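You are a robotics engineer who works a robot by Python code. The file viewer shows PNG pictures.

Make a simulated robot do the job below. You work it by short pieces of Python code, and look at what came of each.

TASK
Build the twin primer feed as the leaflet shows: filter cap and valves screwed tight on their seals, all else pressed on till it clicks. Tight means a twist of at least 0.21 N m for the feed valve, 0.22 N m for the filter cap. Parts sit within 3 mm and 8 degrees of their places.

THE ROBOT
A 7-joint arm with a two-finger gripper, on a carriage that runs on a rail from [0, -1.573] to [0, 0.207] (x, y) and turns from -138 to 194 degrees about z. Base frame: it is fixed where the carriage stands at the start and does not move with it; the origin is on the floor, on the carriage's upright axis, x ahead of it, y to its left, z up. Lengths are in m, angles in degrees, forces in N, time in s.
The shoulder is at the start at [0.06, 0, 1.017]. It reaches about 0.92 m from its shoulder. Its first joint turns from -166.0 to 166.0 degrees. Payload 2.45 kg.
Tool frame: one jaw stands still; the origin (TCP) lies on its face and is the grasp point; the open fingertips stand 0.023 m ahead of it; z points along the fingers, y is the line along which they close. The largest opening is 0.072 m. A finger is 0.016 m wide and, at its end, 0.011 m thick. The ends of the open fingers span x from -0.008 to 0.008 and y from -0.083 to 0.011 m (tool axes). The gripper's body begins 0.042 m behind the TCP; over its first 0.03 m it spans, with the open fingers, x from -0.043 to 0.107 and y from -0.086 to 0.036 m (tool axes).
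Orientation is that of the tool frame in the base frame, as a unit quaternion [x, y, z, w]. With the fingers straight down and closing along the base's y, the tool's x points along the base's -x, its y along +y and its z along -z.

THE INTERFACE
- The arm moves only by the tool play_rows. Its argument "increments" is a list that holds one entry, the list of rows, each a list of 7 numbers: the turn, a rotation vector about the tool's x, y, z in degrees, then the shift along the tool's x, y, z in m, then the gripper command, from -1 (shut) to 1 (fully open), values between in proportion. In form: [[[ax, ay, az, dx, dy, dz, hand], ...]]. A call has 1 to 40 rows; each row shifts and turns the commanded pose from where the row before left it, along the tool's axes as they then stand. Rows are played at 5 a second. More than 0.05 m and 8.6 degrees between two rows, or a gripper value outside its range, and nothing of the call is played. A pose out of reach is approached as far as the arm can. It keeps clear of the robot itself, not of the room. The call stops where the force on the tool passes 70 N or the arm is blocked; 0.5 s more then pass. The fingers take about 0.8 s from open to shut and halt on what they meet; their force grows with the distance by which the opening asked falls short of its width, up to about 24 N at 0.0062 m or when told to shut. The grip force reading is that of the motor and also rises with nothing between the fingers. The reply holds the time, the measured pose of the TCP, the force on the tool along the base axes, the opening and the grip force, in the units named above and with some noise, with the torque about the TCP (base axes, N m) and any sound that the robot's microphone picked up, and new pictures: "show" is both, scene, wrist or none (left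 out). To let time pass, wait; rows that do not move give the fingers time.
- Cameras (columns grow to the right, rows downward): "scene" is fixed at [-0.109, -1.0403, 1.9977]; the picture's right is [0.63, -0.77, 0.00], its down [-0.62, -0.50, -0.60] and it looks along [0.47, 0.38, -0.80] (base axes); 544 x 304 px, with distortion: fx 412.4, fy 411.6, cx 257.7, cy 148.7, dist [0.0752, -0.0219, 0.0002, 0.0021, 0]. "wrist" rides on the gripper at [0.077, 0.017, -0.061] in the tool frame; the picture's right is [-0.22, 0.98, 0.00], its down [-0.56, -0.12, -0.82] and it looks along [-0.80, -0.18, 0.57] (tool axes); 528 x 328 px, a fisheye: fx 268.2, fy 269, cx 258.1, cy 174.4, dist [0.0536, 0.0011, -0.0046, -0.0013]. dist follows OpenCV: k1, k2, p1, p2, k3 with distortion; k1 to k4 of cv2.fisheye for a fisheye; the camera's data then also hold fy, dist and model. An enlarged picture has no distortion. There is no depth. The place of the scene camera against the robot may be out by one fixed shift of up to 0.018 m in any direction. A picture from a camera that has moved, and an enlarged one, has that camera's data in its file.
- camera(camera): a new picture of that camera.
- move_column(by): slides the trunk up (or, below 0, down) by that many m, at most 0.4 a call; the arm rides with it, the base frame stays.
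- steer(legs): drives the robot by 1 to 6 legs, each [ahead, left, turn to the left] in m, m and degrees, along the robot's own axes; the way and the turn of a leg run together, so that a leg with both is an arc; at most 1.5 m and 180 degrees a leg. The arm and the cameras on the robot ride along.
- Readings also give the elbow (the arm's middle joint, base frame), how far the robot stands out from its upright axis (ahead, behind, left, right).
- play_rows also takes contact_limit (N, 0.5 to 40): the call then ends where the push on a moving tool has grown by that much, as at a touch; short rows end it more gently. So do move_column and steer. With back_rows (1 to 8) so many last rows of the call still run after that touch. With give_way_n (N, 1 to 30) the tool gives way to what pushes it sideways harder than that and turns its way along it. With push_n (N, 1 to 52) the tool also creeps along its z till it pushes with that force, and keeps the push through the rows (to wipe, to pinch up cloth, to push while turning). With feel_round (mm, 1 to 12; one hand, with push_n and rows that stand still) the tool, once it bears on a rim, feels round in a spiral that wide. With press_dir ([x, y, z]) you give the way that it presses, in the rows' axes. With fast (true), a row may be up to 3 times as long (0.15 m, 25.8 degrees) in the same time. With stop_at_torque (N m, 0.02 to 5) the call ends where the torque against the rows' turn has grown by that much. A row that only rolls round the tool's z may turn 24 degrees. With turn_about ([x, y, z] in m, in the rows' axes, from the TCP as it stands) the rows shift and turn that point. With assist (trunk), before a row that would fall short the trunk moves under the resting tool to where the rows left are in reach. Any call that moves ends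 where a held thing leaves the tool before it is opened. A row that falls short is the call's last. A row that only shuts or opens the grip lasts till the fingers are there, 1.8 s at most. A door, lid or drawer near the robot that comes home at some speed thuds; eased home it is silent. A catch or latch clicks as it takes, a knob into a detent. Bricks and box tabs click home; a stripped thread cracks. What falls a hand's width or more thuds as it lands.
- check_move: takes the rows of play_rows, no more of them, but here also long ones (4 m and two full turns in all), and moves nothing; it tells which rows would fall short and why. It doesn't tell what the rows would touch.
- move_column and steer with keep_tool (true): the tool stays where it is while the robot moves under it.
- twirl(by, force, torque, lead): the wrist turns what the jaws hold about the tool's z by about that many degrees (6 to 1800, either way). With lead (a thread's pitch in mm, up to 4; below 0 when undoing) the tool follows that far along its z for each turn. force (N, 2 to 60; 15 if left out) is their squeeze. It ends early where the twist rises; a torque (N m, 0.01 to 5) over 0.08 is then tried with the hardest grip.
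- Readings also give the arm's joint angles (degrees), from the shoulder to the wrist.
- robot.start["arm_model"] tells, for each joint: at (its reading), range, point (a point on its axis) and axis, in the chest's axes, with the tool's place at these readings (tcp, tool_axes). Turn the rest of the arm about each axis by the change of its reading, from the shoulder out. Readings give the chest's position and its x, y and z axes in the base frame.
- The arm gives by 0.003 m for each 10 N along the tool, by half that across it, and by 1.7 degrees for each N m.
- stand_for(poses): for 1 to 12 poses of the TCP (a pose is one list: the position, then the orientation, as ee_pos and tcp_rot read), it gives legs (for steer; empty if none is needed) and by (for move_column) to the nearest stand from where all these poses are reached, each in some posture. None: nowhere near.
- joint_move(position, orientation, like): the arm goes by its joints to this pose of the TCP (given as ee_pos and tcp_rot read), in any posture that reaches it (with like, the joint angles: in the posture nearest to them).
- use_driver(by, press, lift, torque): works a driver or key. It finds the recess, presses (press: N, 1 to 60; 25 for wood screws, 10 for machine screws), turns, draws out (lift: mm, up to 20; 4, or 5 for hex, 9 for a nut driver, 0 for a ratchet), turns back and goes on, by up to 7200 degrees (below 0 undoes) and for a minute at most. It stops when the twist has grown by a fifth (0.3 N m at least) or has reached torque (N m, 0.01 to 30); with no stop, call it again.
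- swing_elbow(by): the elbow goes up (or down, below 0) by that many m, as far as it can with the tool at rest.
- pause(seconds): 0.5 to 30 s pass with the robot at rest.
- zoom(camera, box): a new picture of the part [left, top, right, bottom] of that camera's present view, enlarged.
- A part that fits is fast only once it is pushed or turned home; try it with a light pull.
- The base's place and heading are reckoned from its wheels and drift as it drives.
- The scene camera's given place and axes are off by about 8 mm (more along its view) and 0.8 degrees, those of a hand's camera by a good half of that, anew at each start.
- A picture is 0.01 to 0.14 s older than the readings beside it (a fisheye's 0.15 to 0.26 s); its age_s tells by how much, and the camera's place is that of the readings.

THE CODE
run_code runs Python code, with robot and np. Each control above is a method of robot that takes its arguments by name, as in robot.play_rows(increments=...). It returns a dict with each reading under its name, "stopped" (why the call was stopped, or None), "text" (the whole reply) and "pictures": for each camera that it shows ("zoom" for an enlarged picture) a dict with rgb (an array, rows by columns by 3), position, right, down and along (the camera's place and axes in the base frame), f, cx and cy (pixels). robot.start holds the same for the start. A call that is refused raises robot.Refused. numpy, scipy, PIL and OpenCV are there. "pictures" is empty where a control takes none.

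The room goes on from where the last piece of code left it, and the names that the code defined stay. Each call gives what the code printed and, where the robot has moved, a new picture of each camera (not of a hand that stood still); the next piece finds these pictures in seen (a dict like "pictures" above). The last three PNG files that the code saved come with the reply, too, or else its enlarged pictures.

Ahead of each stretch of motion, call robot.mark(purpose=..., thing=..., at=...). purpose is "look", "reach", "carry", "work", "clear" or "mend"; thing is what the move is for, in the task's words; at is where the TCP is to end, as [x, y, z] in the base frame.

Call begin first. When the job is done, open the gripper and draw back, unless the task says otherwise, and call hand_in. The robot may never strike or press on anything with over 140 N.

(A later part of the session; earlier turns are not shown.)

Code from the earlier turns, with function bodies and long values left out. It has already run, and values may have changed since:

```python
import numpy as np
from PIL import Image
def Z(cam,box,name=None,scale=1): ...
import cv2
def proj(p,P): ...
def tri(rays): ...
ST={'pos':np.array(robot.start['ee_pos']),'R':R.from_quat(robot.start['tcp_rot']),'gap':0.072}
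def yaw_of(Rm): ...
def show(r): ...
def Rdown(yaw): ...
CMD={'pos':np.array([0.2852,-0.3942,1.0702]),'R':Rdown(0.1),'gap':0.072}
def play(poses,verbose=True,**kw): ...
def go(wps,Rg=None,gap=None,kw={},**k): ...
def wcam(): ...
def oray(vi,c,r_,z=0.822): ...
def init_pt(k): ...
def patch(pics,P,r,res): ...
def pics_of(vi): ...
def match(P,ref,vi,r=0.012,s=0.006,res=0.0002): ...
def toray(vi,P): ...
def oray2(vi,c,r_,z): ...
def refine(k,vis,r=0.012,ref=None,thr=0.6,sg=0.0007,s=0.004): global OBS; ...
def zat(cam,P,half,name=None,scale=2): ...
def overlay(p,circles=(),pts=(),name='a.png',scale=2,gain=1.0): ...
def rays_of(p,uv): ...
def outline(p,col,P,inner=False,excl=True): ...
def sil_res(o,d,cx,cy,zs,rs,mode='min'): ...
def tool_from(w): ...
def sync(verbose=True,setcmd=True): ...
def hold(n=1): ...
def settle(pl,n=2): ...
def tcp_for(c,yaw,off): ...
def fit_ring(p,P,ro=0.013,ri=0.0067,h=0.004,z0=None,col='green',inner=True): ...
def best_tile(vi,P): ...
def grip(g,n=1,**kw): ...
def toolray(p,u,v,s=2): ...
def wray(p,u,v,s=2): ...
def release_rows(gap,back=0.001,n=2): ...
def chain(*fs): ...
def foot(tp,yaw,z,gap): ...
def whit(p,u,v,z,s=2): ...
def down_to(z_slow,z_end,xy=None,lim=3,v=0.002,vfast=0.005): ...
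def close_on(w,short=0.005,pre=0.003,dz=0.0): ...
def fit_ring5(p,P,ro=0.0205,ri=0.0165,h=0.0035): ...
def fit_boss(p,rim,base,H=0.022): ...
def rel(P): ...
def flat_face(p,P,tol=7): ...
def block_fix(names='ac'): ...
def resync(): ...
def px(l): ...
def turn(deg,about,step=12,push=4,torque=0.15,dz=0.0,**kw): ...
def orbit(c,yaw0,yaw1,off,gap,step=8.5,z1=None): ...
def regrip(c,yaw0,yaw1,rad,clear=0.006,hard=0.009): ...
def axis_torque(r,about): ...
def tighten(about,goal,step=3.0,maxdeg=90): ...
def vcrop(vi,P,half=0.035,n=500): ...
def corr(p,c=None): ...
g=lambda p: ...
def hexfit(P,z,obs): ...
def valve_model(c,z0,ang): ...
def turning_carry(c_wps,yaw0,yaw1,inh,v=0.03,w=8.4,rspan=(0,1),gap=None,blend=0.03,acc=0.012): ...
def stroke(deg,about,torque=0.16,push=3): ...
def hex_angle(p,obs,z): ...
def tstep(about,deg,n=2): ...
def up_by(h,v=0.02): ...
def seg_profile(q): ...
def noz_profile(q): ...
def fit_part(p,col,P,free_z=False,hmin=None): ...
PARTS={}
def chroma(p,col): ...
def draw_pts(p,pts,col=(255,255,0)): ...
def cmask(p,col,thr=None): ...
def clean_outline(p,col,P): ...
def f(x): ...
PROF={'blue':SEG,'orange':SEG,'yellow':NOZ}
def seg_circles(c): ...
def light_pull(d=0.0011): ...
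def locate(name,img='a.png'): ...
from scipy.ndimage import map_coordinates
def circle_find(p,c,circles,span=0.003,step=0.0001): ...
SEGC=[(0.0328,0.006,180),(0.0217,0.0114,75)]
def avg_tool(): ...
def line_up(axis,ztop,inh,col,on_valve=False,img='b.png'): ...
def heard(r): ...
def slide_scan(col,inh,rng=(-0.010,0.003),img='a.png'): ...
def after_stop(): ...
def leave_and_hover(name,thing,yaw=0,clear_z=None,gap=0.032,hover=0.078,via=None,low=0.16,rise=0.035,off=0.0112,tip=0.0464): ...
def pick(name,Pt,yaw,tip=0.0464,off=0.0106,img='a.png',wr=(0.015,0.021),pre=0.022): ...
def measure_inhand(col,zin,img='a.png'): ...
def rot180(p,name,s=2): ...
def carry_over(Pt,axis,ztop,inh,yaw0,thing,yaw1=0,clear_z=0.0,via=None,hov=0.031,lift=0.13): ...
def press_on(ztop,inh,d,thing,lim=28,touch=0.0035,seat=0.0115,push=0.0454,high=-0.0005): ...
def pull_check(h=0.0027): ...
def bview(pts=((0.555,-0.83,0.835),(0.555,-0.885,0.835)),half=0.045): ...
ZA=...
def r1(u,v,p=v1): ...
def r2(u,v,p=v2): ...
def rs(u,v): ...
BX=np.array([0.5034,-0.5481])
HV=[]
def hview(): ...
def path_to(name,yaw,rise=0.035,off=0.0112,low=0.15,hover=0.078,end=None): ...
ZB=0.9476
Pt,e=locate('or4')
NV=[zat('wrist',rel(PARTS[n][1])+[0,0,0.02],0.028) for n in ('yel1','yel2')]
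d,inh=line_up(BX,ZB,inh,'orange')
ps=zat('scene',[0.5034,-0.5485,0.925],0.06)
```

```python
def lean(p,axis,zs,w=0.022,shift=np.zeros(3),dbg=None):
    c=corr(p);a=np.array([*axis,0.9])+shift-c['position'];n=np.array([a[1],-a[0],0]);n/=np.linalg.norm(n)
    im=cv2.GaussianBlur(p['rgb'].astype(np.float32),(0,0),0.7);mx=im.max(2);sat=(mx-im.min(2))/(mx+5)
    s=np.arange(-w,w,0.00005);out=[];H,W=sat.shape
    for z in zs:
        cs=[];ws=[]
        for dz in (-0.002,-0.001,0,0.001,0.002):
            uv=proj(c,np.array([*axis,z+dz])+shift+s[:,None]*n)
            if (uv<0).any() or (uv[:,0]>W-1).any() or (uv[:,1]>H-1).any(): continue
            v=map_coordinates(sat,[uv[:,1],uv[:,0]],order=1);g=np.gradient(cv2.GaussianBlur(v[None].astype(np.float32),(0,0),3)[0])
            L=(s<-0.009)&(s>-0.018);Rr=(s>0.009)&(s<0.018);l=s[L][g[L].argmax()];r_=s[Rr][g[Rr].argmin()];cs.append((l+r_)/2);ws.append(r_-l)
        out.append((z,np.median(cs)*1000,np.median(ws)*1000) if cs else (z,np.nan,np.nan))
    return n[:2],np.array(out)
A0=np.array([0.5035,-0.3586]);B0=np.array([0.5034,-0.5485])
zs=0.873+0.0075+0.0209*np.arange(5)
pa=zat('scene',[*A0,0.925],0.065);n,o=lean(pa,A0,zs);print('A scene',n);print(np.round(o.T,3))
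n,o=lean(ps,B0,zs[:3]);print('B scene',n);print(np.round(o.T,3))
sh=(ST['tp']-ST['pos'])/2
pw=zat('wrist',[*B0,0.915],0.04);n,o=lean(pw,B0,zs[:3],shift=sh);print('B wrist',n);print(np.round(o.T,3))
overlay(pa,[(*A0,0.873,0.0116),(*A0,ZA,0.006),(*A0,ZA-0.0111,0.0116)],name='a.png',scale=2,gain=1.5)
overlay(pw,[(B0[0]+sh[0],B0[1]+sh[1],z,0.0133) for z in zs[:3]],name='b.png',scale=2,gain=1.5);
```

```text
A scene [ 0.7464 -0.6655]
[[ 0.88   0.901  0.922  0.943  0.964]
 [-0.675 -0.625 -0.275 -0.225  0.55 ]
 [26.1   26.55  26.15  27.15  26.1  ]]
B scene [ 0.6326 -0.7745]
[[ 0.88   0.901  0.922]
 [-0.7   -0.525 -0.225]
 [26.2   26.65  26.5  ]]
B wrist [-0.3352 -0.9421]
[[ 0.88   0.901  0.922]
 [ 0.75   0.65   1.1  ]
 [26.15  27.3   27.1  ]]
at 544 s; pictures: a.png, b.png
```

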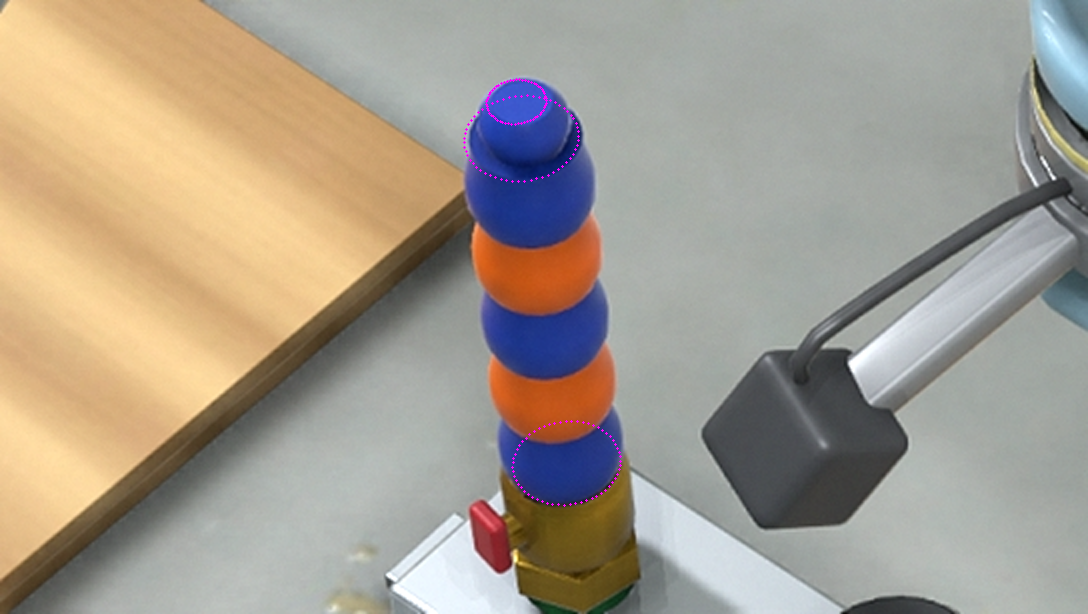

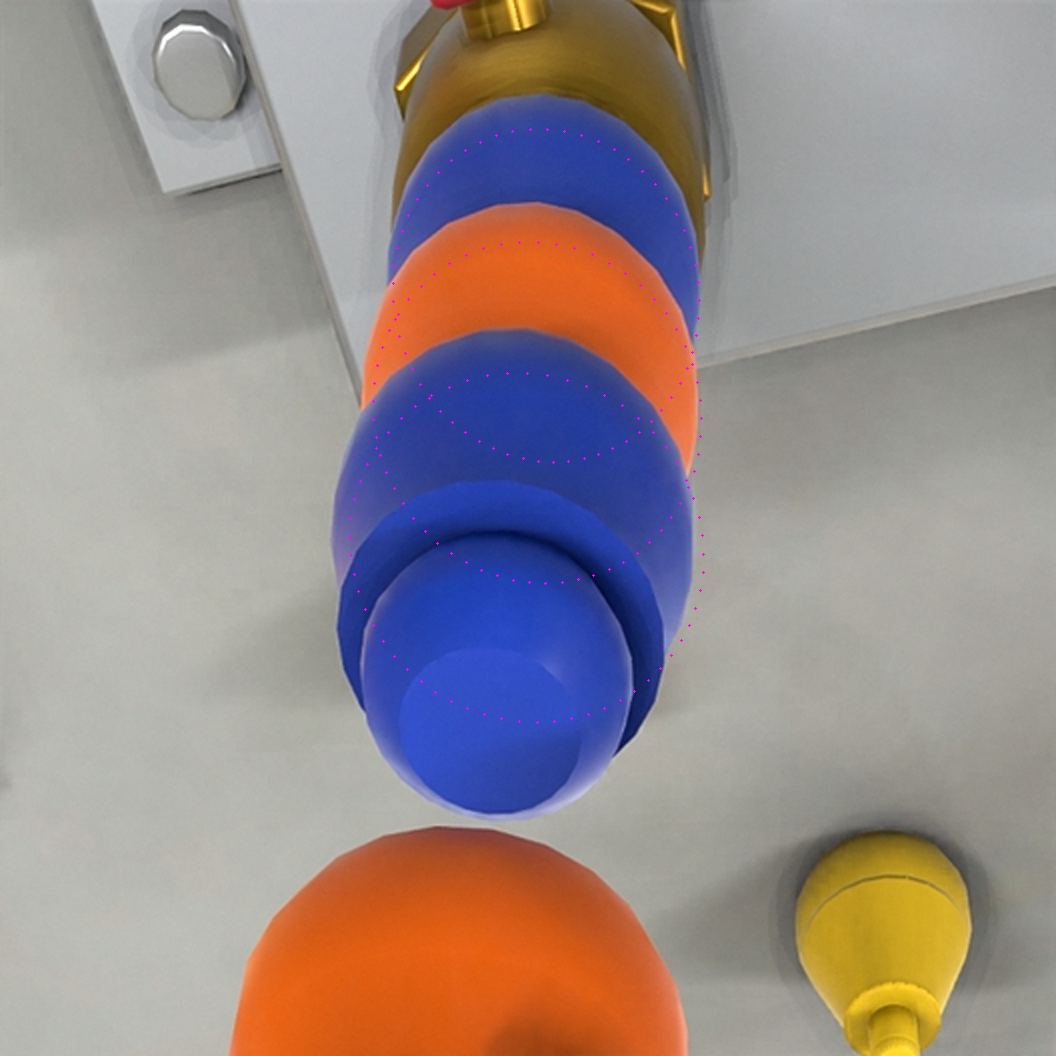

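```python
r=press_on(ZB,inh,np.array([0.0005,0.0012]),'orange segment',push=0.0446)
if r and heard(r):
    r=pull_check(0.0024)
    if r['mean force'][2]<-2.0:
        ZB=0.9683
        leave_and_hover('blue5','blue segment',yaw=0,low=0.15)
        Pt,e=locate('blue5')
        o=bview(pts=((0.5467,-0.828,0.845),(0.5446,-0.887,0.845)),half=0.05);Image.fromarray(np.hstack([p['rgb'][::-1,::-1] for p in o if p is not None])).save('c.png')
        pa=zat('scene',[*B0,0.925],0.065);n,o=lean(pa,B0,zs[:4]);print('B scene',n);print(np.round(o.T,3))
```

```text
t547.3 [ 0.5028 -0.5408  0.9895] yaw -0.1 tilt(0.00,0.00) F [-0.2, -0.4, -1.0] T [-0.03, -0.02, 0.03] gap 0.0173 gf 23.9 J [15.4, 23.5, 5.0, 112.3, -16.4, 51.7, -22.2] | stop: stopped in row 5: the force on the tool changed by as much as was asked; the commanded pose now lies on the row's line, as far along as the tool got ["joints allow a turn about the tool's z of: [320.0, -180.0]", "stopped in row 5: the force on the tool changed by as much as was asked; the commanded pose now lies on the row's line, as far along as the tool got"]
bottom is -4.4 mm from the ball top
t550.2 [ 0.5032 -0.5396  0.981 ] yaw -0.3 tilt(0.46,-0.35) F [0.3, -0.6, 2.6] T [0.01, -0.02, -0.03] gap 0.0173 gf 23.7 J [15.0, 24.2, 4.7, 113.1, -16.1, 49.3, -20.9] | stop: stopped in row 11: the force on the tool changed by as much as was asked; the commanded pose now lies on the row's line, as far along as the tool got ["joints allow a turn about the tool's z of: [320.0, -190.0]", 'heard: snap', "stopped in row 11: the force on the tool changed by as much as was asked; the commanded pose now lies on the row's line, as far along as the tool got"]
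pressed: TCP is 0.3 mm from its seated height ['heard: snap']
pull [0.2, 0.34, -6.01] rose mm 0.3 [] None cmd-ee z mm 2.1
t556.1 [ 0.3808 -0.9131  0.8773] yaw -0.3 tilt(0.12,0.23) F [-0.8, 0.5, -0.6] T [-0.03, 0.01, 0.02] gap 0.0321 gf 0.0 J [55.7, 45.8, 0.5, 92.4, -13.0, 48.7, -67.6] | stop: None ['mean force: [0.03, -0.03, -0.5]', "joints allow a turn about the tool's z of: [350.0, -130.0]"]
tool [ 0.3826 -0.9142  0.8784] minus cmd mm [-0.44 -2.67  0.36] rot err [ 0.11 -0.22 -0.34] yaw -0.34
blue5 at [ 0.3858 -0.9218  0.8   ] vs scene mm [2.7 1. ] res 0.00011 251
B scene [ 0.6326 -0.7745]
[[ 0.88   0.901  0.922  0.943]
 [-1.775  1.95  -0.825  2.3  ]
 [24.4   28.35  28.5   23.15 ]]
at 556 s; pictures: scene, wrist, a.png, c.png
```

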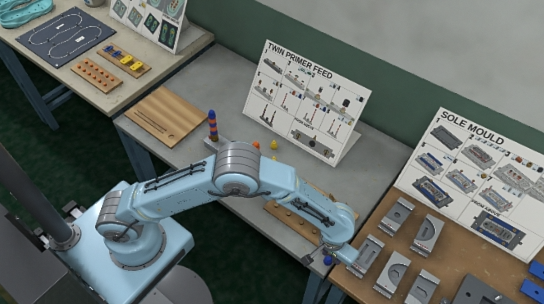

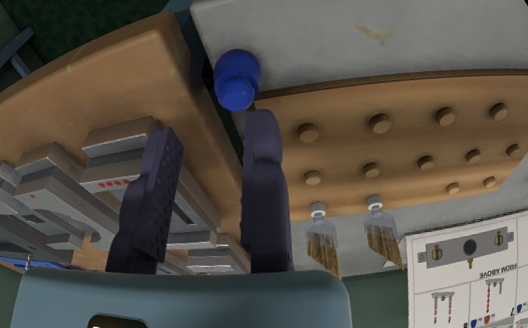

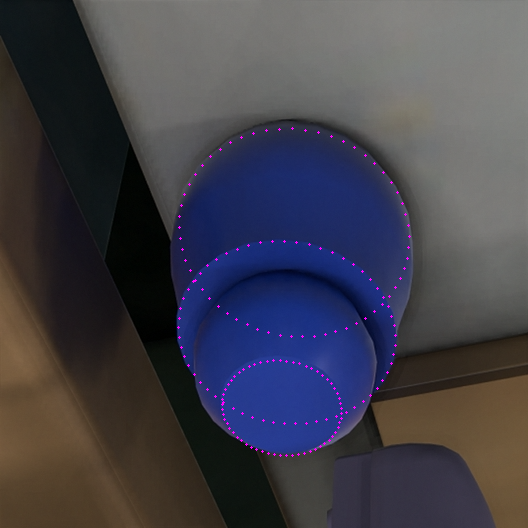

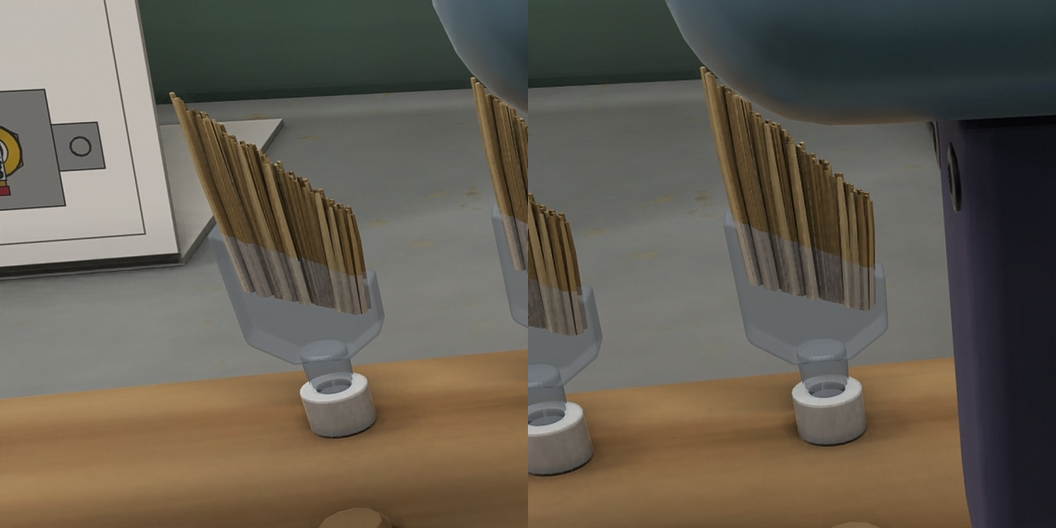

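```python
m1=Z('wrist',[60,100,200,240],'a.png',2)
m2=Z('scene',[335,225,405,295],'b.png',2)
```

```text
at 556 s; pictures: a.png, b.png
```

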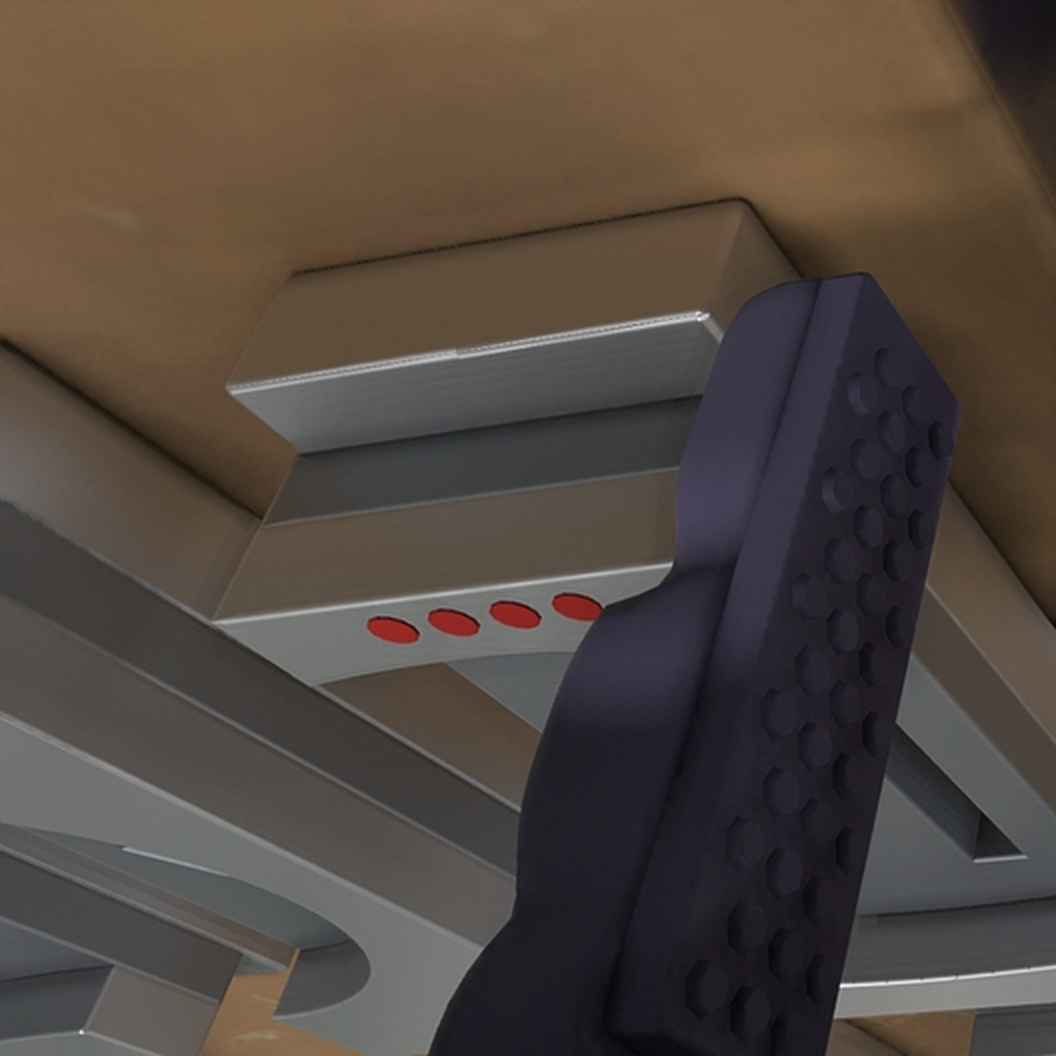

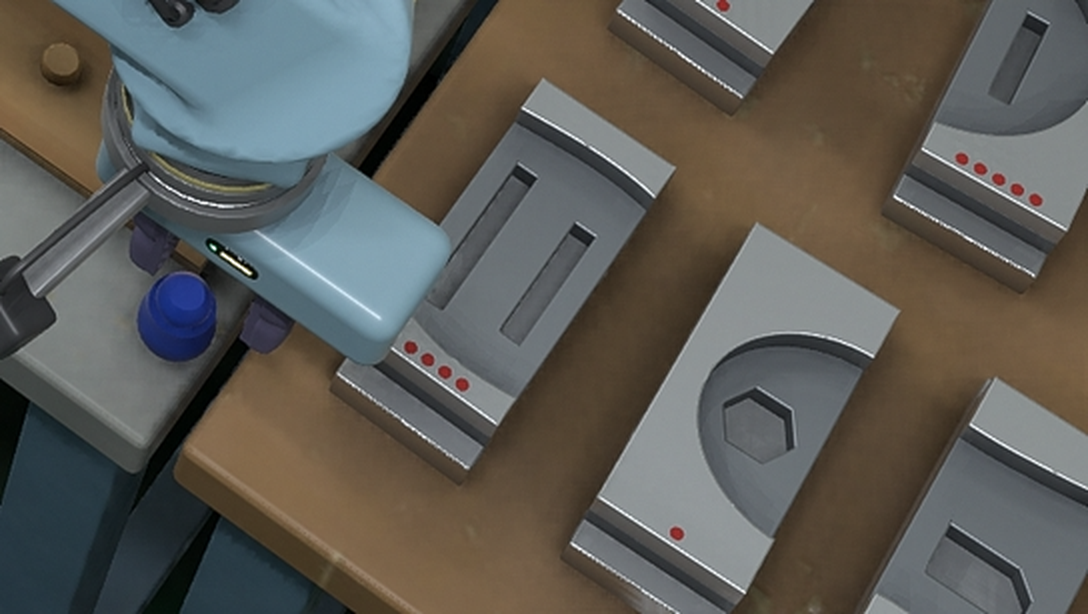

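```python
print(tri([wray(m1,393,629),wray(m2,462,384)]),tri([wray(m1,577,606),wray(m2,410,347)]))
F=tri([wray(m1,742,199),wray(m2,331,390)]);print('foot',F)
for uv in [(200,425),(300,270),(185,447)]: print(whit(m2,*uv,F[0][2]))
```

```text
(array([ 0.4034, -1.012 ,  0.8575]), [np.float64(0.001685243488103735), np.float64(0.0016852434881037277)]) (array([ 0.4034, -0.9922,  0.858 ]), [np.float64(0.0016326460252856657), np.float64(0.0016326460252857715)])
foot (array([ 0.3907, -0.9773,  0.8212]), [np.float64(0.0017174329746030947), np.float64(0.0017174329746029113)])
[ 0.3514 -0.9501  0.8212]
[ 0.4186 -0.9476  0.8212]
[ 0.342  -0.9502  0.8212]
at 556 s; pictures: none, as the robot has not moved
```

```python
def pick(name,Pt,yaw,tip=0.0464,off=0.0106,img='a.png',wr=(0.015,0.021),pre=0.022,gap=None):
    col=PARTS[name][0];err=avg_tool()-CMD['pos']
    tg=tcp_for([*Pt[:2],Pt[2]+tip],yaw,off)-err*0.7
    r=go([[*tg[:2],tg[2]+0.016],tg],Rdown(yaw),gap,v=0.010,acc=0.004,rspan=(0,0.3),gspan=(0,0.15),blend=0.008,kw=dict(verbose=False))
    assert not r['stopped'],r['text']
    show(r)
    p=CMD['pos'].copy();r=play(([(p,CMD['R'],pre)] if pre else [])+[(p,CMD['R'],0.006)]*3);sync(False,False)
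    assert wr[0]<r['finger_gap']<wr[1]
    return measure_inhand(col,avg_tool()[2]-Pt[2],img)
inh=pick('blue5',Pt,0,tip=0.0468,gap=0.0235,pre=None)
carry_over(Pt,BX,ZB,inh,0,'blue segment',hov=0.027,lift=0.17)
d,inh=line_up(BX,ZB,inh,'blue')
pa=zat('scene',[*B0,0.925],0.065);n,o=lean(pa,B0,zs[:4]);print('B scene',n);print(np.round(o.T,3))
sh=(ST['tp']-ST['pos'])/2
pw=zat('wrist',[*B0,0.925],0.04);n,o=lean(pw,B0,zs[:4],shift=sh);print('B wrist',n);print(np.round(o.T,3))
```

```text
t557.5 [ 0.3849 -0.9111  0.8476] yaw -0.3 tilt(0.12,0.23) F [-0.8, -0.1, 0.4] T [0.03, 0.01, 0.0] gap 0.0232 gf 0.2 J [55.2, 48.9, 0.5, 92.6, -12.0, 44.9, -65.9] | stop: None ["joints allow a turn about the tool's z of: [340.0, -140.0]"]
t558.7 [ 0.3844 -0.9114  0.8478] yaw -0.3 tilt(0.12,0.23) F [0.1, -0.3, -0.2] T [0.0, 0.02, 0.0] gap 0.0168 gf 24.0 J [55.3, 48.9, 0.5, 92.6, -12.0, 44.9, -65.9] | stop: None ['mean force: [0.0, -0.12, 0.03]', "joints allow a turn about the tool's z of: [340.0, -140.0]"]
in hand [-0.0003 -0.0085  0.0471] score 1.94
t562.8 [ 0.5021 -0.5422  1.041 ] yaw -0.3 tilt(0.12,0.23) F [0.2, -0.9, -0.3] T [0.01, -0.03, -0.03] gap 0.0168 gf 24.0 J [16.6, 19.4, 6.2, 108.1, -18.9, 61.4, -25.4] | stop: None ['mean force: [0.34, -0.2, -0.2]', "joints allow a turn about the tool's z of: [320.0, -180.0]"]
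in hand [-0.0003 -0.0085  0.0471] score 1.96
ball (true frame) [ 0.504  -0.5493  0.9355] score 1.88 move mm [0.6 0.1] by readings [0.  1.3]
B scene [ 0.6326 -0.7745]
[[ 0.88   0.901  0.922  0.943]
 [-0.6   -0.4    0.     0.55 ]
 [26.25  26.7   26.45  26.85 ]]
B wrist [-0.355  -0.9349]
[[ 0.88   0.901  0.922  0.943]
 [-0.75  -0.15   0.025  0.275]
 [25.55  27.    26.75  26.85 ]]
at 563 s; pictures: scene, wrist, a.png, b.png
```

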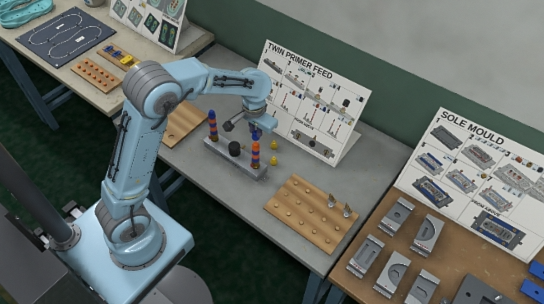

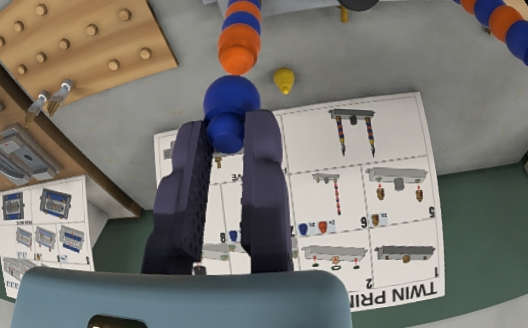

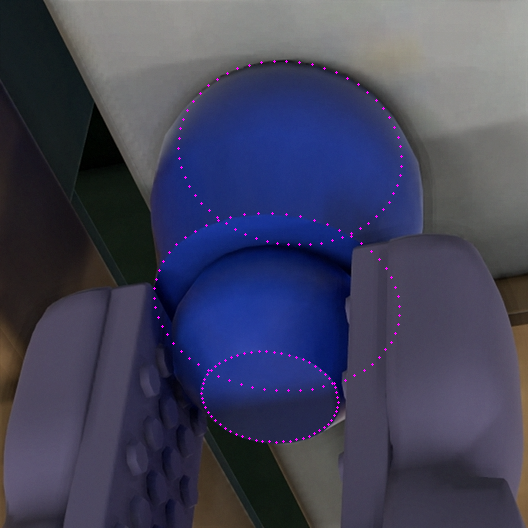

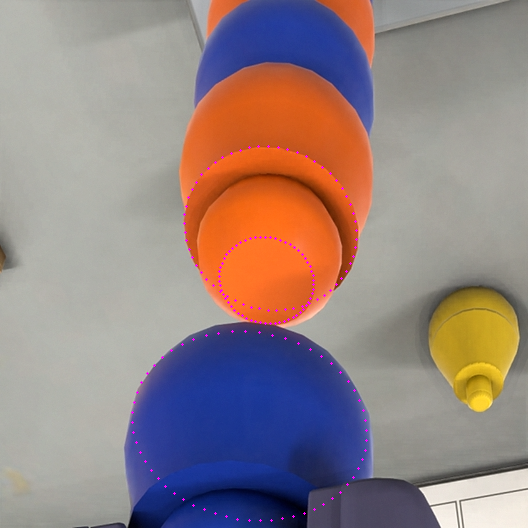

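```python
def pull_check(h=0.0024,side=(0,0)):
    p=CMD['pos'].copy();z0=ST['pos'][2];H=z0+h-p[2];n=int(np.ceil(H/0.005));D=np.array([*side,H])
    r=play([(p+D*(k+1)/n,CMD['R'],CMD['gap']) for k in range(n)]+[(p+D,CMD['R'],CMD['gap'])]*3,verbose=False)
    print('pull',r.get('mean force'),'rose mm %.1f'%((r['ee_pos'][2]-z0)*1000),heard(r),r['stopped'],'at',r['ee_pos'],'cmd-ee mm',np.round((CMD['pos']-r['ee_pos'])*1000,1));return r
r=press_on(ZB,inh,np.array([0.0004,0.0005]),'blue segment',push=0.0446)
if r and heard(r):
    r=pull_check(0.0024,(-0.0006,0.0014));sync(False,False)
    pa=zat('scene',[*B0,0.935],0.075);n,o=lean(pa,B0,zs[:5]);print('B scene',n);print(np.round(o.T,3))
    sh=(ST['tp']-ST['pos'])/2
    pw=zat('wrist',[*B0,0.93],0.045);n,o=lean(pw,B0,zs[:5],shift=sh);print('B wrist',n);print(np.round(o.T,3))
    Image.fromarray(pa['rgb']).resize((1088,608),Image.LANCZOS).save('a.png')
```

```text
t565.9 [ 0.5024 -0.5413  1.0111] yaw -0.3 tilt(0.12,0.23) F [-0.2, 0.0, 0.3] T [0.01, 0.04, -0.01] gap 0.0168 gf 23.7 J [16.2, 21.7, 6.0, 110.6, -17.5, 55.7, -23.2] | stop: stopped in row 5: the force on the tool changed by as much as was asked; the commanded pose now lies on the row's line, as far along as the tool got ["joints allow a turn about the tool's z of: [320.0, -180.0]", "stopped in row 5: the force on the tool changed by as much as was asked; the commanded pose now lies on the row's line, as far along as the tool got"]
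bottom is -4.3 mm from the ball top
t569.3 [ 0.5031 -0.5407  1.0016] yaw -0.2 tilt(0.69,-0.23) F [-0.7, 0.1, 2.5] T [0.0, -0.09, 0.01] gap 0.0168 gf 23.9 J [16.0, 22.4, 5.7, 111.6, -17.1, 53.1, -22.2] | stop: stopped in row 12: the force on the tool changed by as much as was asked; the commanded pose now lies on the row's line, as far along as the tool got ["joints allow a turn about the tool's z of: [320.0, -180.0]", 'heard: snap', "stopped in row 12: the force on the tool changed by as much as was asked; the commanded pose now lies on the row's line, as far along as the tool got"]
pressed: TCP is 0.2 mm from its seated height ['heard: snap']
pull [1.32, -0.77, -3.2] rose mm 1.2 [] None at [0.502, -0.5412, 1.0028] cmd-ee mm [0.9 3.5 1.2]
B scene [ 0.6326 -0.7745]
[[ 0.88   0.901  0.922  0.943  0.964]
 [-0.65  -0.675 -0.55  -0.375  1.7  ]
 [26.1   26.55  26.2   26.75  30.2  ]]
B wrist [-0.3539 -0.9353]
[[ 0.88   0.901  0.922  0.943  0.964]
 [ 0.525  0.575  0.7    0.9    1.075]
 [27.    27.2   27.    27.15  27.   ]]
at 570 s; pictures: scene, wrist, a.png
```

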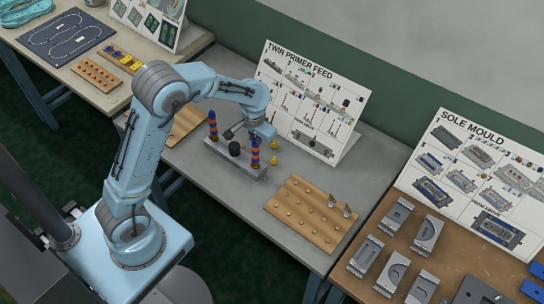

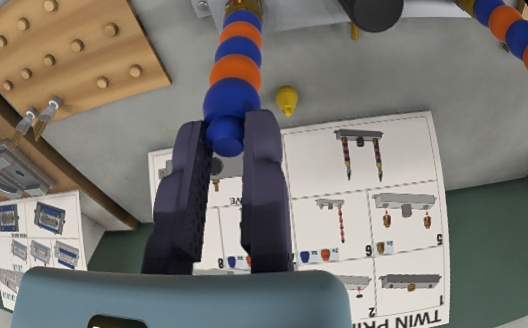

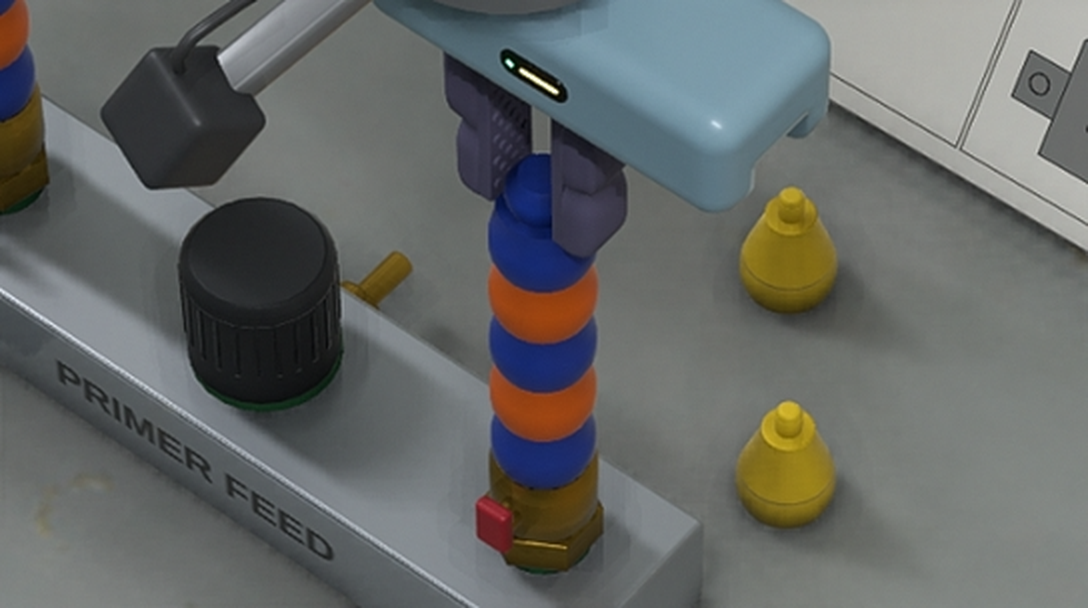

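```python
def box_edges(x0,x1,y0,y1,z0,z1):
    P=[];t=np.linspace(0,1,25)
    for a in (y0,y1):
        for b in (z0,z1): P+=[(x0+(x1-x0)*k,a,b) for k in t]
    for a in (x0,x1):
        for b in (z0,z1): P+=[(a,y0+(y1-y0)*k,b) for k in t]
        for b in (y0,y1): P+=[(a,b,z0+(z1-z0)*k) for k in t[::2]]
    return np.array(P)
def draw_hand(p,name,boxes,cyl):
    c=corr(p);im=cv2.resize(p['rgb'],None,fx=2,fy=2,interpolation=cv2.INTER_CUBIC);t=np.linspace(0,2*np.pi,50)
    P=np.vstack([box_edges(*b) for b in boxes]+[np.stack([r_*np.cos(t),r_*np.sin(t),z+0*t],1) for z,r_ in cyl])
    for u,v in (proj(c,p['tp']+p['tR'].apply(P))+.5)*2-.5: cv2.circle(im,(int(u),int(v)),1,(255,0,255),-1)
    Image.fromarray(im).save(name)
bx=[(-0.022,0.022,-0.086,0.03,-0.042,-0.07),(0.072,0.107,0.003,0.033,-0.044,-0.083)];cy=[(-0.075,0.036),(-0.09,0.036),(-0.1816,0.045)]
pn=zat('scene',ST['tp']+[0,0,0.08],0.11);pn['tp']=avg_tool();pn['tR']=ST['tR']
draw_hand(pn,'a.png',bx,cy);draw_hand(HV[1],'b.png',bx,cy)
```

```text
at 570 s; pictures: a.png, b.png
```

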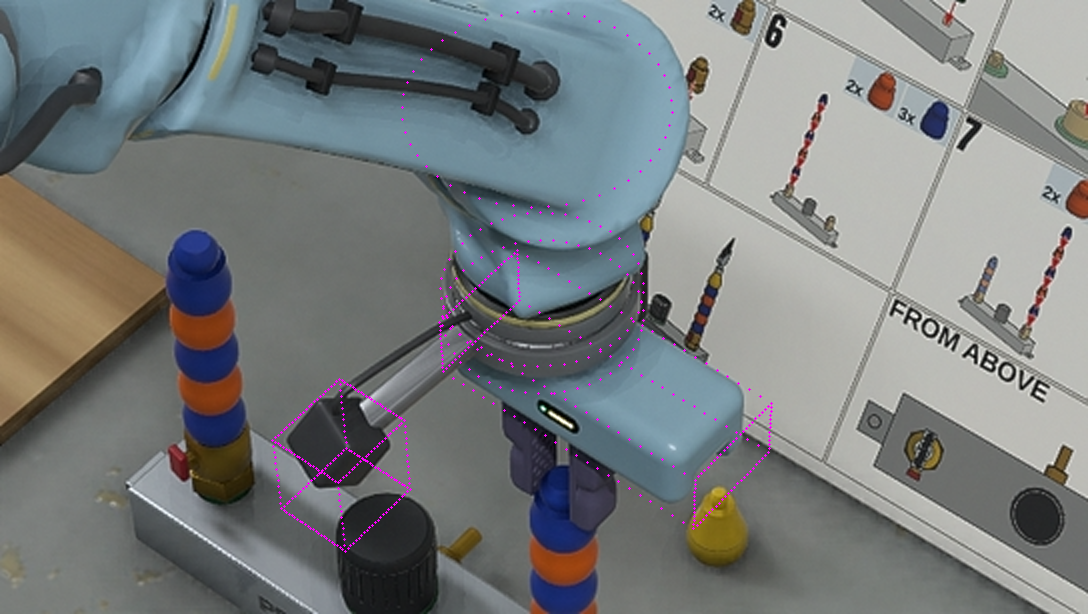

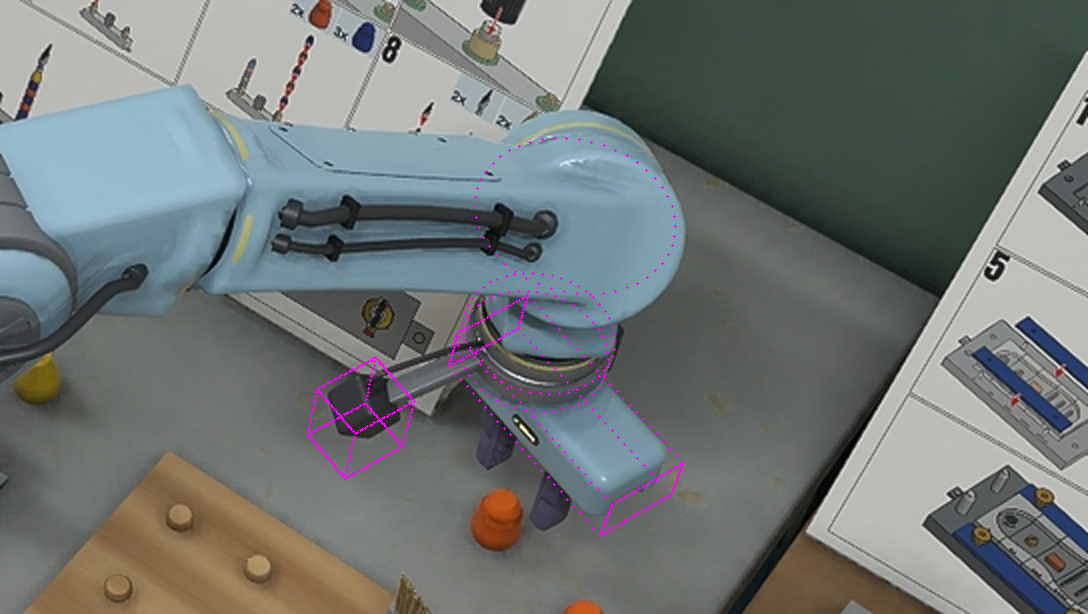

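```python
NOZC=[(0.0306,0.0067,75),(0.0105,0.0133,70)]
def leave_and_hover(name,thing,yaw=0,clear_z=None,gap=0.032,hover=0.078,via=None,low=0.16,rise=0.035,off=0.0112,tip=0.0464,rspan=(0.15,0.85),gap2=None,v=0.04,guard=None):
    col,P=PARTS[name];o=np.array([0,-off,0])
    robot.mark(purpose='clear',thing=ST.get('thing','segment'),at=[*CMD['pos'][:2],CMD['pos'][2]+rise])
    r=play(release_rows(gap,back=0.002),verbose=False)
    robot.mark(purpose='reach',thing=thing,at=tcp_for([*P[:2],P[2]+tip],yaw,off).tolist())
    c=CMD['pos']+CMD['R'].apply(o);zc=max(c[2]+rise,clear_z or 0)
    w=[[c[0],c[1],zc]]+(via or [])+[[*P[:2],min(zc,P[2]+low)],[*P[:2],P[2]+hover]]
    y0=yaw_of(CMD['R'])
    pl=settle(turning_carry(w,y0,yaw,o,rspan=rspan,v=v,blend=0.022,gap=gap2),3)
    if guard:
        k=[i for i,q in enumerate(pl) if q[0][2]<guard and i>3][0]
        r=play(pl[:k],verbose=False);r=play(pl[k:],verbose=False,contact_limit=4)
    else: r=play(pl,verbose=False)
    show(r);sync(setcmd=False);ST['thing']=thing;return r
ZB=0.9893
# the commanded y had run ahead of the tool in the pull: start the release from where the tool is
r=leave_and_hover('yel2','yellow nozzle',yaw=-50,gap=0.028,hover=0.087,low=0.30,rise=0.028,off=0.0052,tip=0.0552,rspan=(0.1,0.6),gap2=0.018,v=0.03,guard=0.95)
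if not r['stopped']:
    Pt,e=locate('yel2')
    pn=zat('scene',ST['tp']+[-0.03,0.01,0.07],0.11,'b.png',2)
```

```text
t576.8 [ 0.576  -0.5742  0.8851] yaw -50.1 tilt(-0.30,-0.11) F [-0.2, 0.6, -0.9] T [0.01, 0.01, -0.03] gap 0.018 gf 0.1 J [9.5, 41.8, -5.6, 100.0, -5.9, 45.0, 20.4] | stop: None ['mean force: [-0.07, -0.09, 0.1]', "joints allow a turn about the tool's z of: [260.0, -230.0]"]
tool [ 0.577  -0.5734  0.8856] minus cmd mm [ 0.6  -1.66 -1.39] rot err [-0.17  0.15 -0.18] yaw -50.18
yel2 at [ 0.5741 -0.5745  0.8   ] vs scene mm [1.7 0.6] res 0.00011 286
at 577 s; pictures: scene, wrist, a.png, b.png
```

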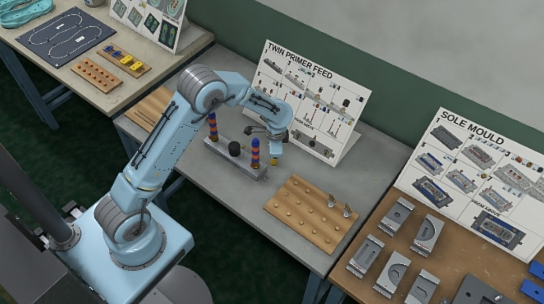

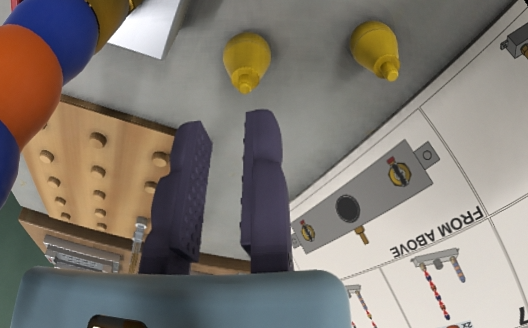

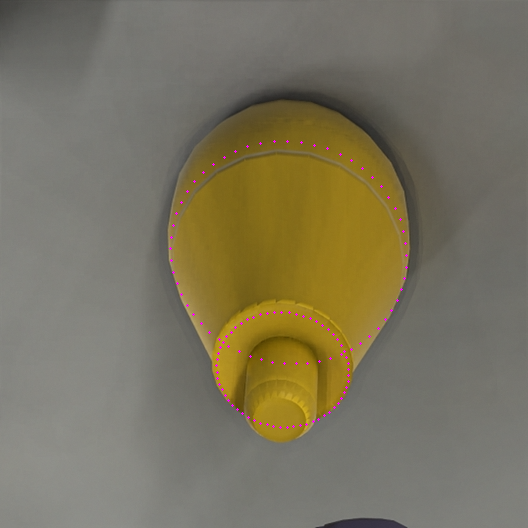

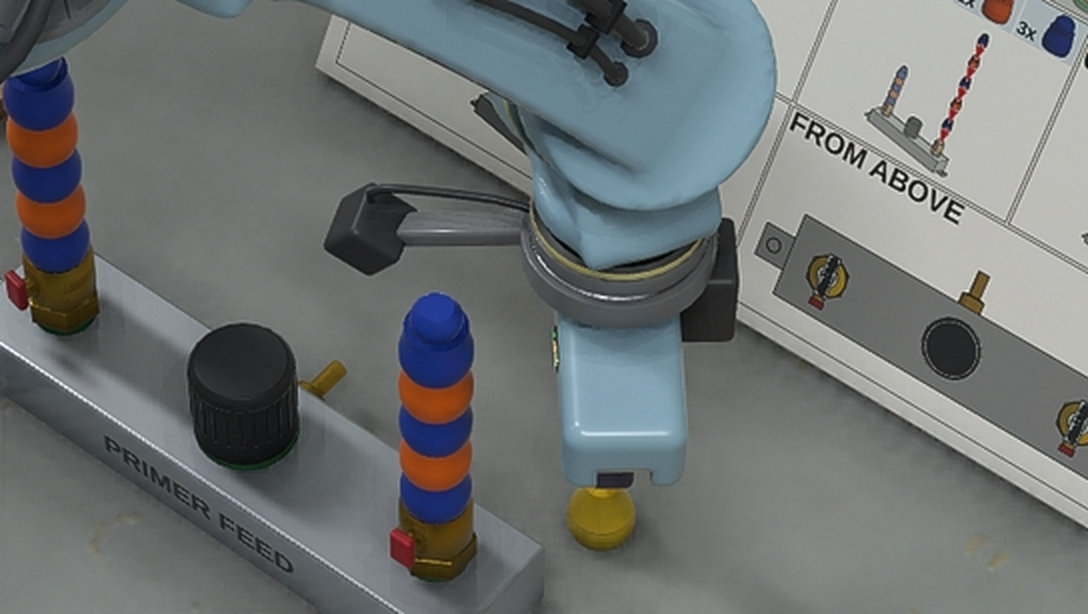

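```python
pw=zat('wrist',rel(Pt)+[0,0,0.022],0.022);b=rel(Pt)
def ring_scan(p,c,hs,rs,arc):
    cc=corr(p);im=cv2.GaussianBlur(np.log(p['rgb'].astype(np.float32)+12),(0,0),1.0)
    gx=cv2.Sobel(im,cv2.CV_32F,1,0)/8;gy=cv2.Sobel(im,cv2.CV_32F,0,1)/8;a0=np.arctan2(cc['position'][1]-c[1],cc['position'][0]-c[0]);best=[]
    t=a0+np.radians(np.linspace(-arc,arc,60))
    for h in hs:
        for r_ in rs:
            X=np.stack([c[0]+r_*np.cos(t),c[1]+r_*np.sin(t),c[2]+h+0*t],1);U=proj(cc,X);T=np.gradient(U,axis=0);T/=np.linalg.norm(T,axis=1)[:,None];S=0
            for k in range(3): S=S+(map_coordinates(gx[...,k],[U[:,1],U[:,0]],order=1)*T[:,1]-map_coordinates(gy[...,k],[U[:,1],U[:,0]],order=1)*T[:,0])**2
            best.append((np.sqrt(np.minimum(np.sqrt(S),0.08)).mean(),h,r_))
    best.sort(reverse=True);return np.round(best[:3],4)
print(ring_scan(pw,b,np.arange(0.027,0.033,0.0002),np.arange(0.006,0.0078,0.0001),130))
print(ring_scan(pw,b,np.arange(0.009,0.015,0.0002),np.arange(0.012,0.014,0.0001),85))
print(ring_scan(pw,b,np.arange(0.035,0.041,0.0002),np.arange(0.002,0.0032,0.0001),180))
print(np.round(np.c_[PROF['yellow']][::3].T,4))
print(fit_part(pw,'yellow',b,free_z=True)[0]-b)
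overlay(pw,[(b[0],b[1],b[2]+h,r_) for h,r_ in [(0.0296,0.007),(0.0118,0.0128),(0.0385,0.0026)]],name='a.png',scale=2,gain=1.5)
q=NV[1];overlay(q,[(Pt[0],Pt[1],0.8+h,r_) for h,r_ in [(0,0.0115),(0.0296,0.007),(0.0118,0.0128),(0.0385,0.0026)]],name='b.png',scale=2,gain=1.5);
```

```text
[[0.2764 0.0294 0.0071]
 [0.2761 0.0296 0.0072]
 [0.2761 0.0298 0.0073]]
[[0.2828 0.012  0.0125]
 [0.2826 0.0118 0.0125]
 [0.2826 0.0122 0.0125]]
[[0.2698 0.0384 0.0026]
 [0.2691 0.0386 0.0027]
 [0.2674 0.0386 0.0026]]
[[0.     0.0016 0.0031 0.0047 0.0062 0.0078 0.0093 0.0109 0.0125 0.014  0.0156 0.0171 0.0187 0.0202 0.0218 0.0233 0.0249 0.0265 0.028  0.0296 0.0306
  0.0322 0.0339 0.0355 0.0372 0.0388]
 [0.0121 0.0128 0.0132 0.0135 0.0135 0.0135 0.0135 0.013  0.0125 0.012  0.0115 0.011  0.0105 0.01   0.0095 0.009  0.0085 0.008  0.0075 0.0071 0.0038
  0.0038 0.0038 0.0038 0.0038 0.0026]]
[ 0.0002 -0.0003 -0.0007]
at 577 s; pictures: a.png, b.png
```

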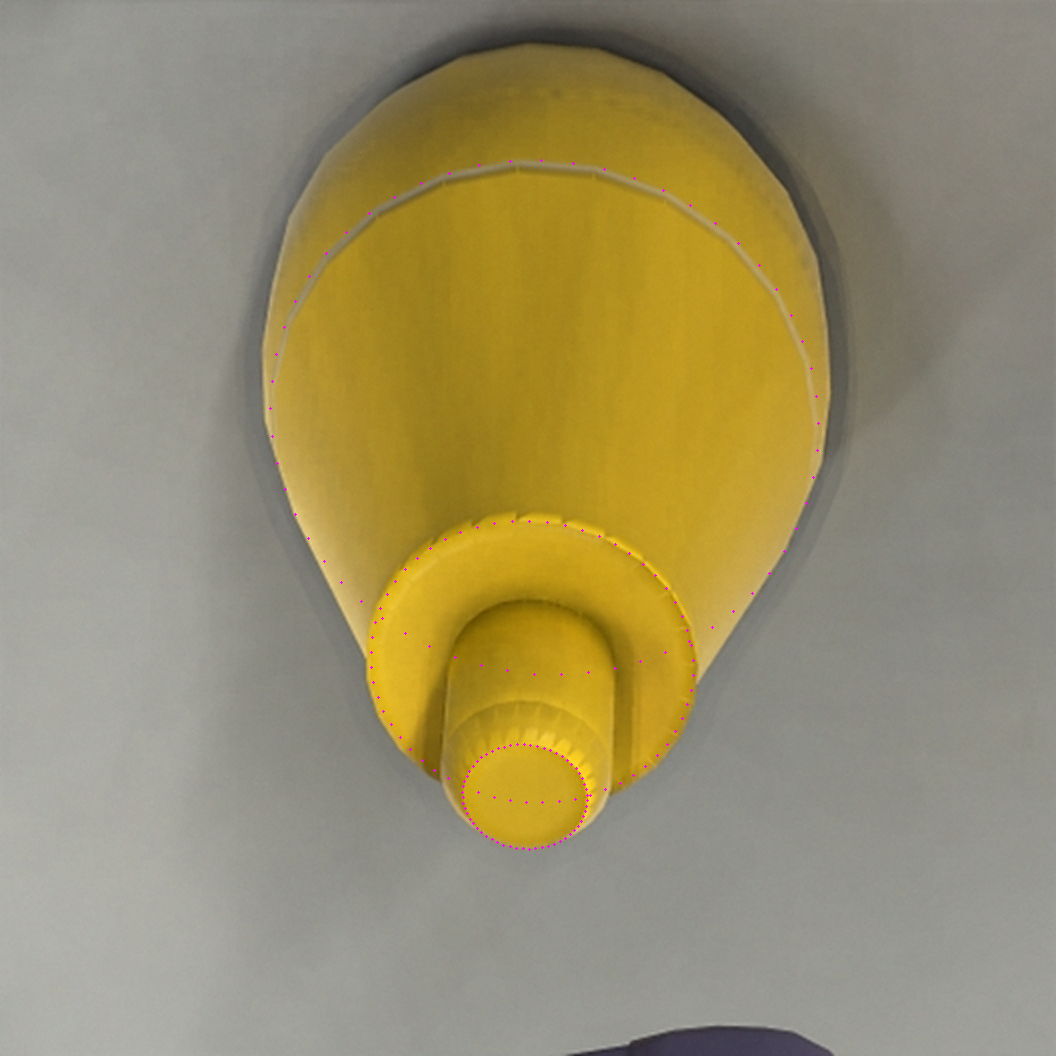

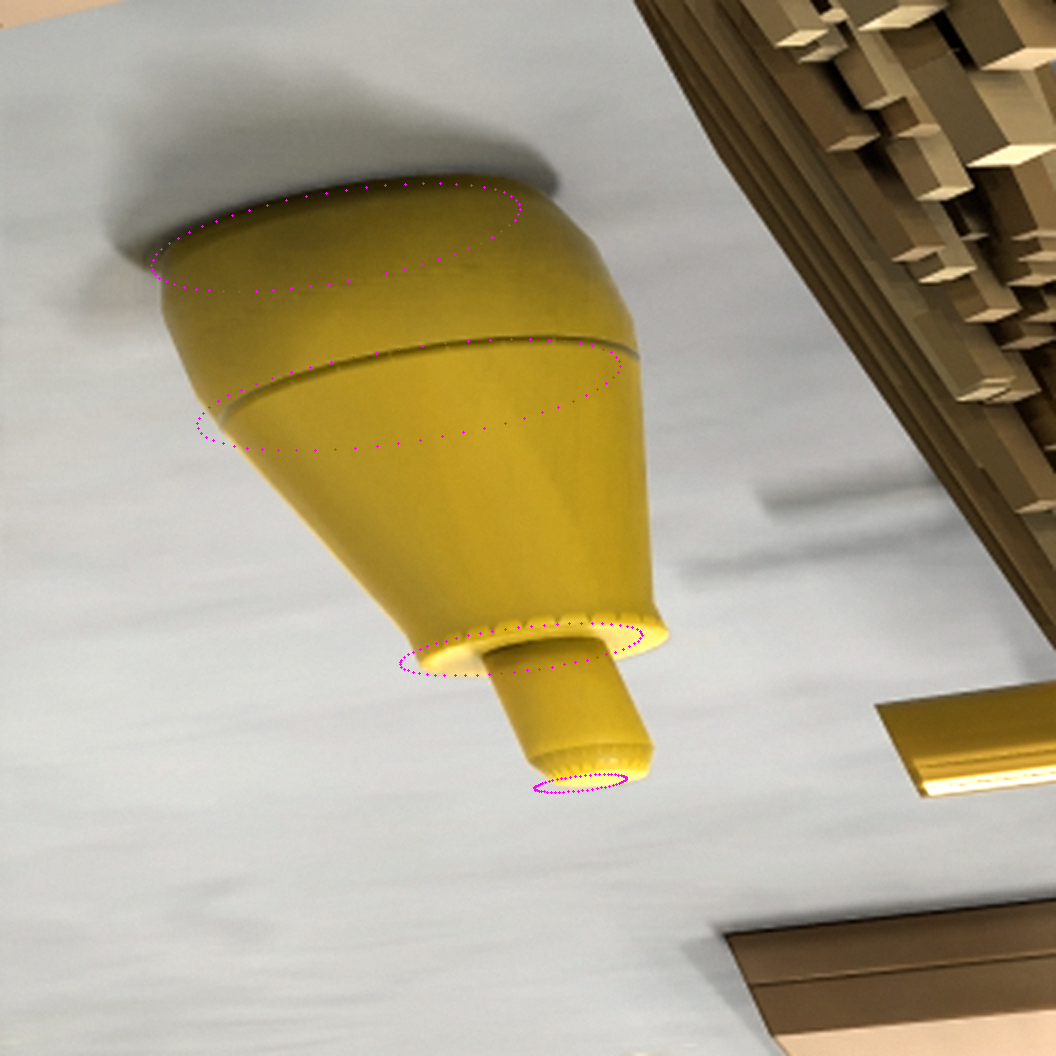

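```python
NOZC=[(0.0295,0.0071,60),(0.012,0.0125,80)]
def measure_inhand(col,zin,img='a.png'):
    inh=np.array([0,-0.009 if col!='yellow' else -0.003,zin]);c=ST['tp']+ST['tR'].apply(inh);C=SEGC if col!='yellow' else NOZC
    pw=zat('wrist',c+[0,0,0.018],0.024)
    Q,sc=circle_find(pw,c,C,span=0.004);inh=ST['tR'].inv().apply(Q-ST['tp']);print('in hand',inh,'score %.2f'%sc)
    overlay(pw,[(Q[0],Q[1],Q[2]+h,r_) for h,r_,_ in C]+[(Q[0],Q[1],Q[2],0.0115)],name=img,scale=1,gain=1.4);return inh
def pick(name,Pt,yaw,tip=0.0464,off=0.0106,img='a.png',wr=(0.015,0.021),pre=0.022,gap=None,shut=0.006,lim=None):
    col=PARTS[name][0];err=avg_tool()-CMD['pos']
    tg=tcp_for([*Pt[:2],Pt[2]+tip],yaw,off)-err*0.7
    kw=dict(verbose=False)
    if lim: kw['contact_limit']=lim
    r=go([[*tg[:2],tg[2]+0.016],tg],Rdown(yaw),gap,v=0.010 if not lim else 0.005,acc=0.004,rspan=(0,0.3),gspan=(0,0.15),blend=0.008,kw=kw)
    show(r);assert not r['stopped'],r['text']
    p=CMD['pos'].copy();r=play(([(p,CMD['R'],pre)] if pre else [])+[(p,CMD['R'],shut)]*3);sync(False,False)
    assert wr[0]<r['finger_gap']<wr[1]
    return measure_inhand(col,avg_tool()[2]-Pt[2],img)
inh=pick('yel2',Pt,-50,tip=0.0543,off=0.0048,wr=(0.004,0.009),pre=0.010,shut=0.0,lim=5)
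```

```text
t578.6 [ 0.5767 -0.5737  0.8554] yaw -50.1 tilt(-0.30,-0.11) F [0.2, -0.2, -0.4] T [0.05, 0.02, 0.01] gap 0.018 gf 0.0 J [9.7, 45.1, -5.2, 100.2, -4.4, 40.9, 21.3] | stop: None ["joints allow a turn about the tool's z of: [260.0, -230.0]"]
t579.9 [ 0.5767 -0.5736  0.8553] yaw -50.2 tilt(-0.15,-0.06) F [-0.8, -0.3, -0.1] T [0.01, -0.01, -0.02] gap 0.0072 gf 24.4 J [9.7, 45.1, -5.2, 100.2, -4.3, 40.9, 21.3] | stop: None ['mean force: [0.02, -0.06, 0.2]', "joints allow a turn about the tool's z of: [260.0, -230.0]"]
in hand [ 0.0009 -0.0029  0.0545] score 2.08
at 580 s; pictures: scene, wrist, a.png
```

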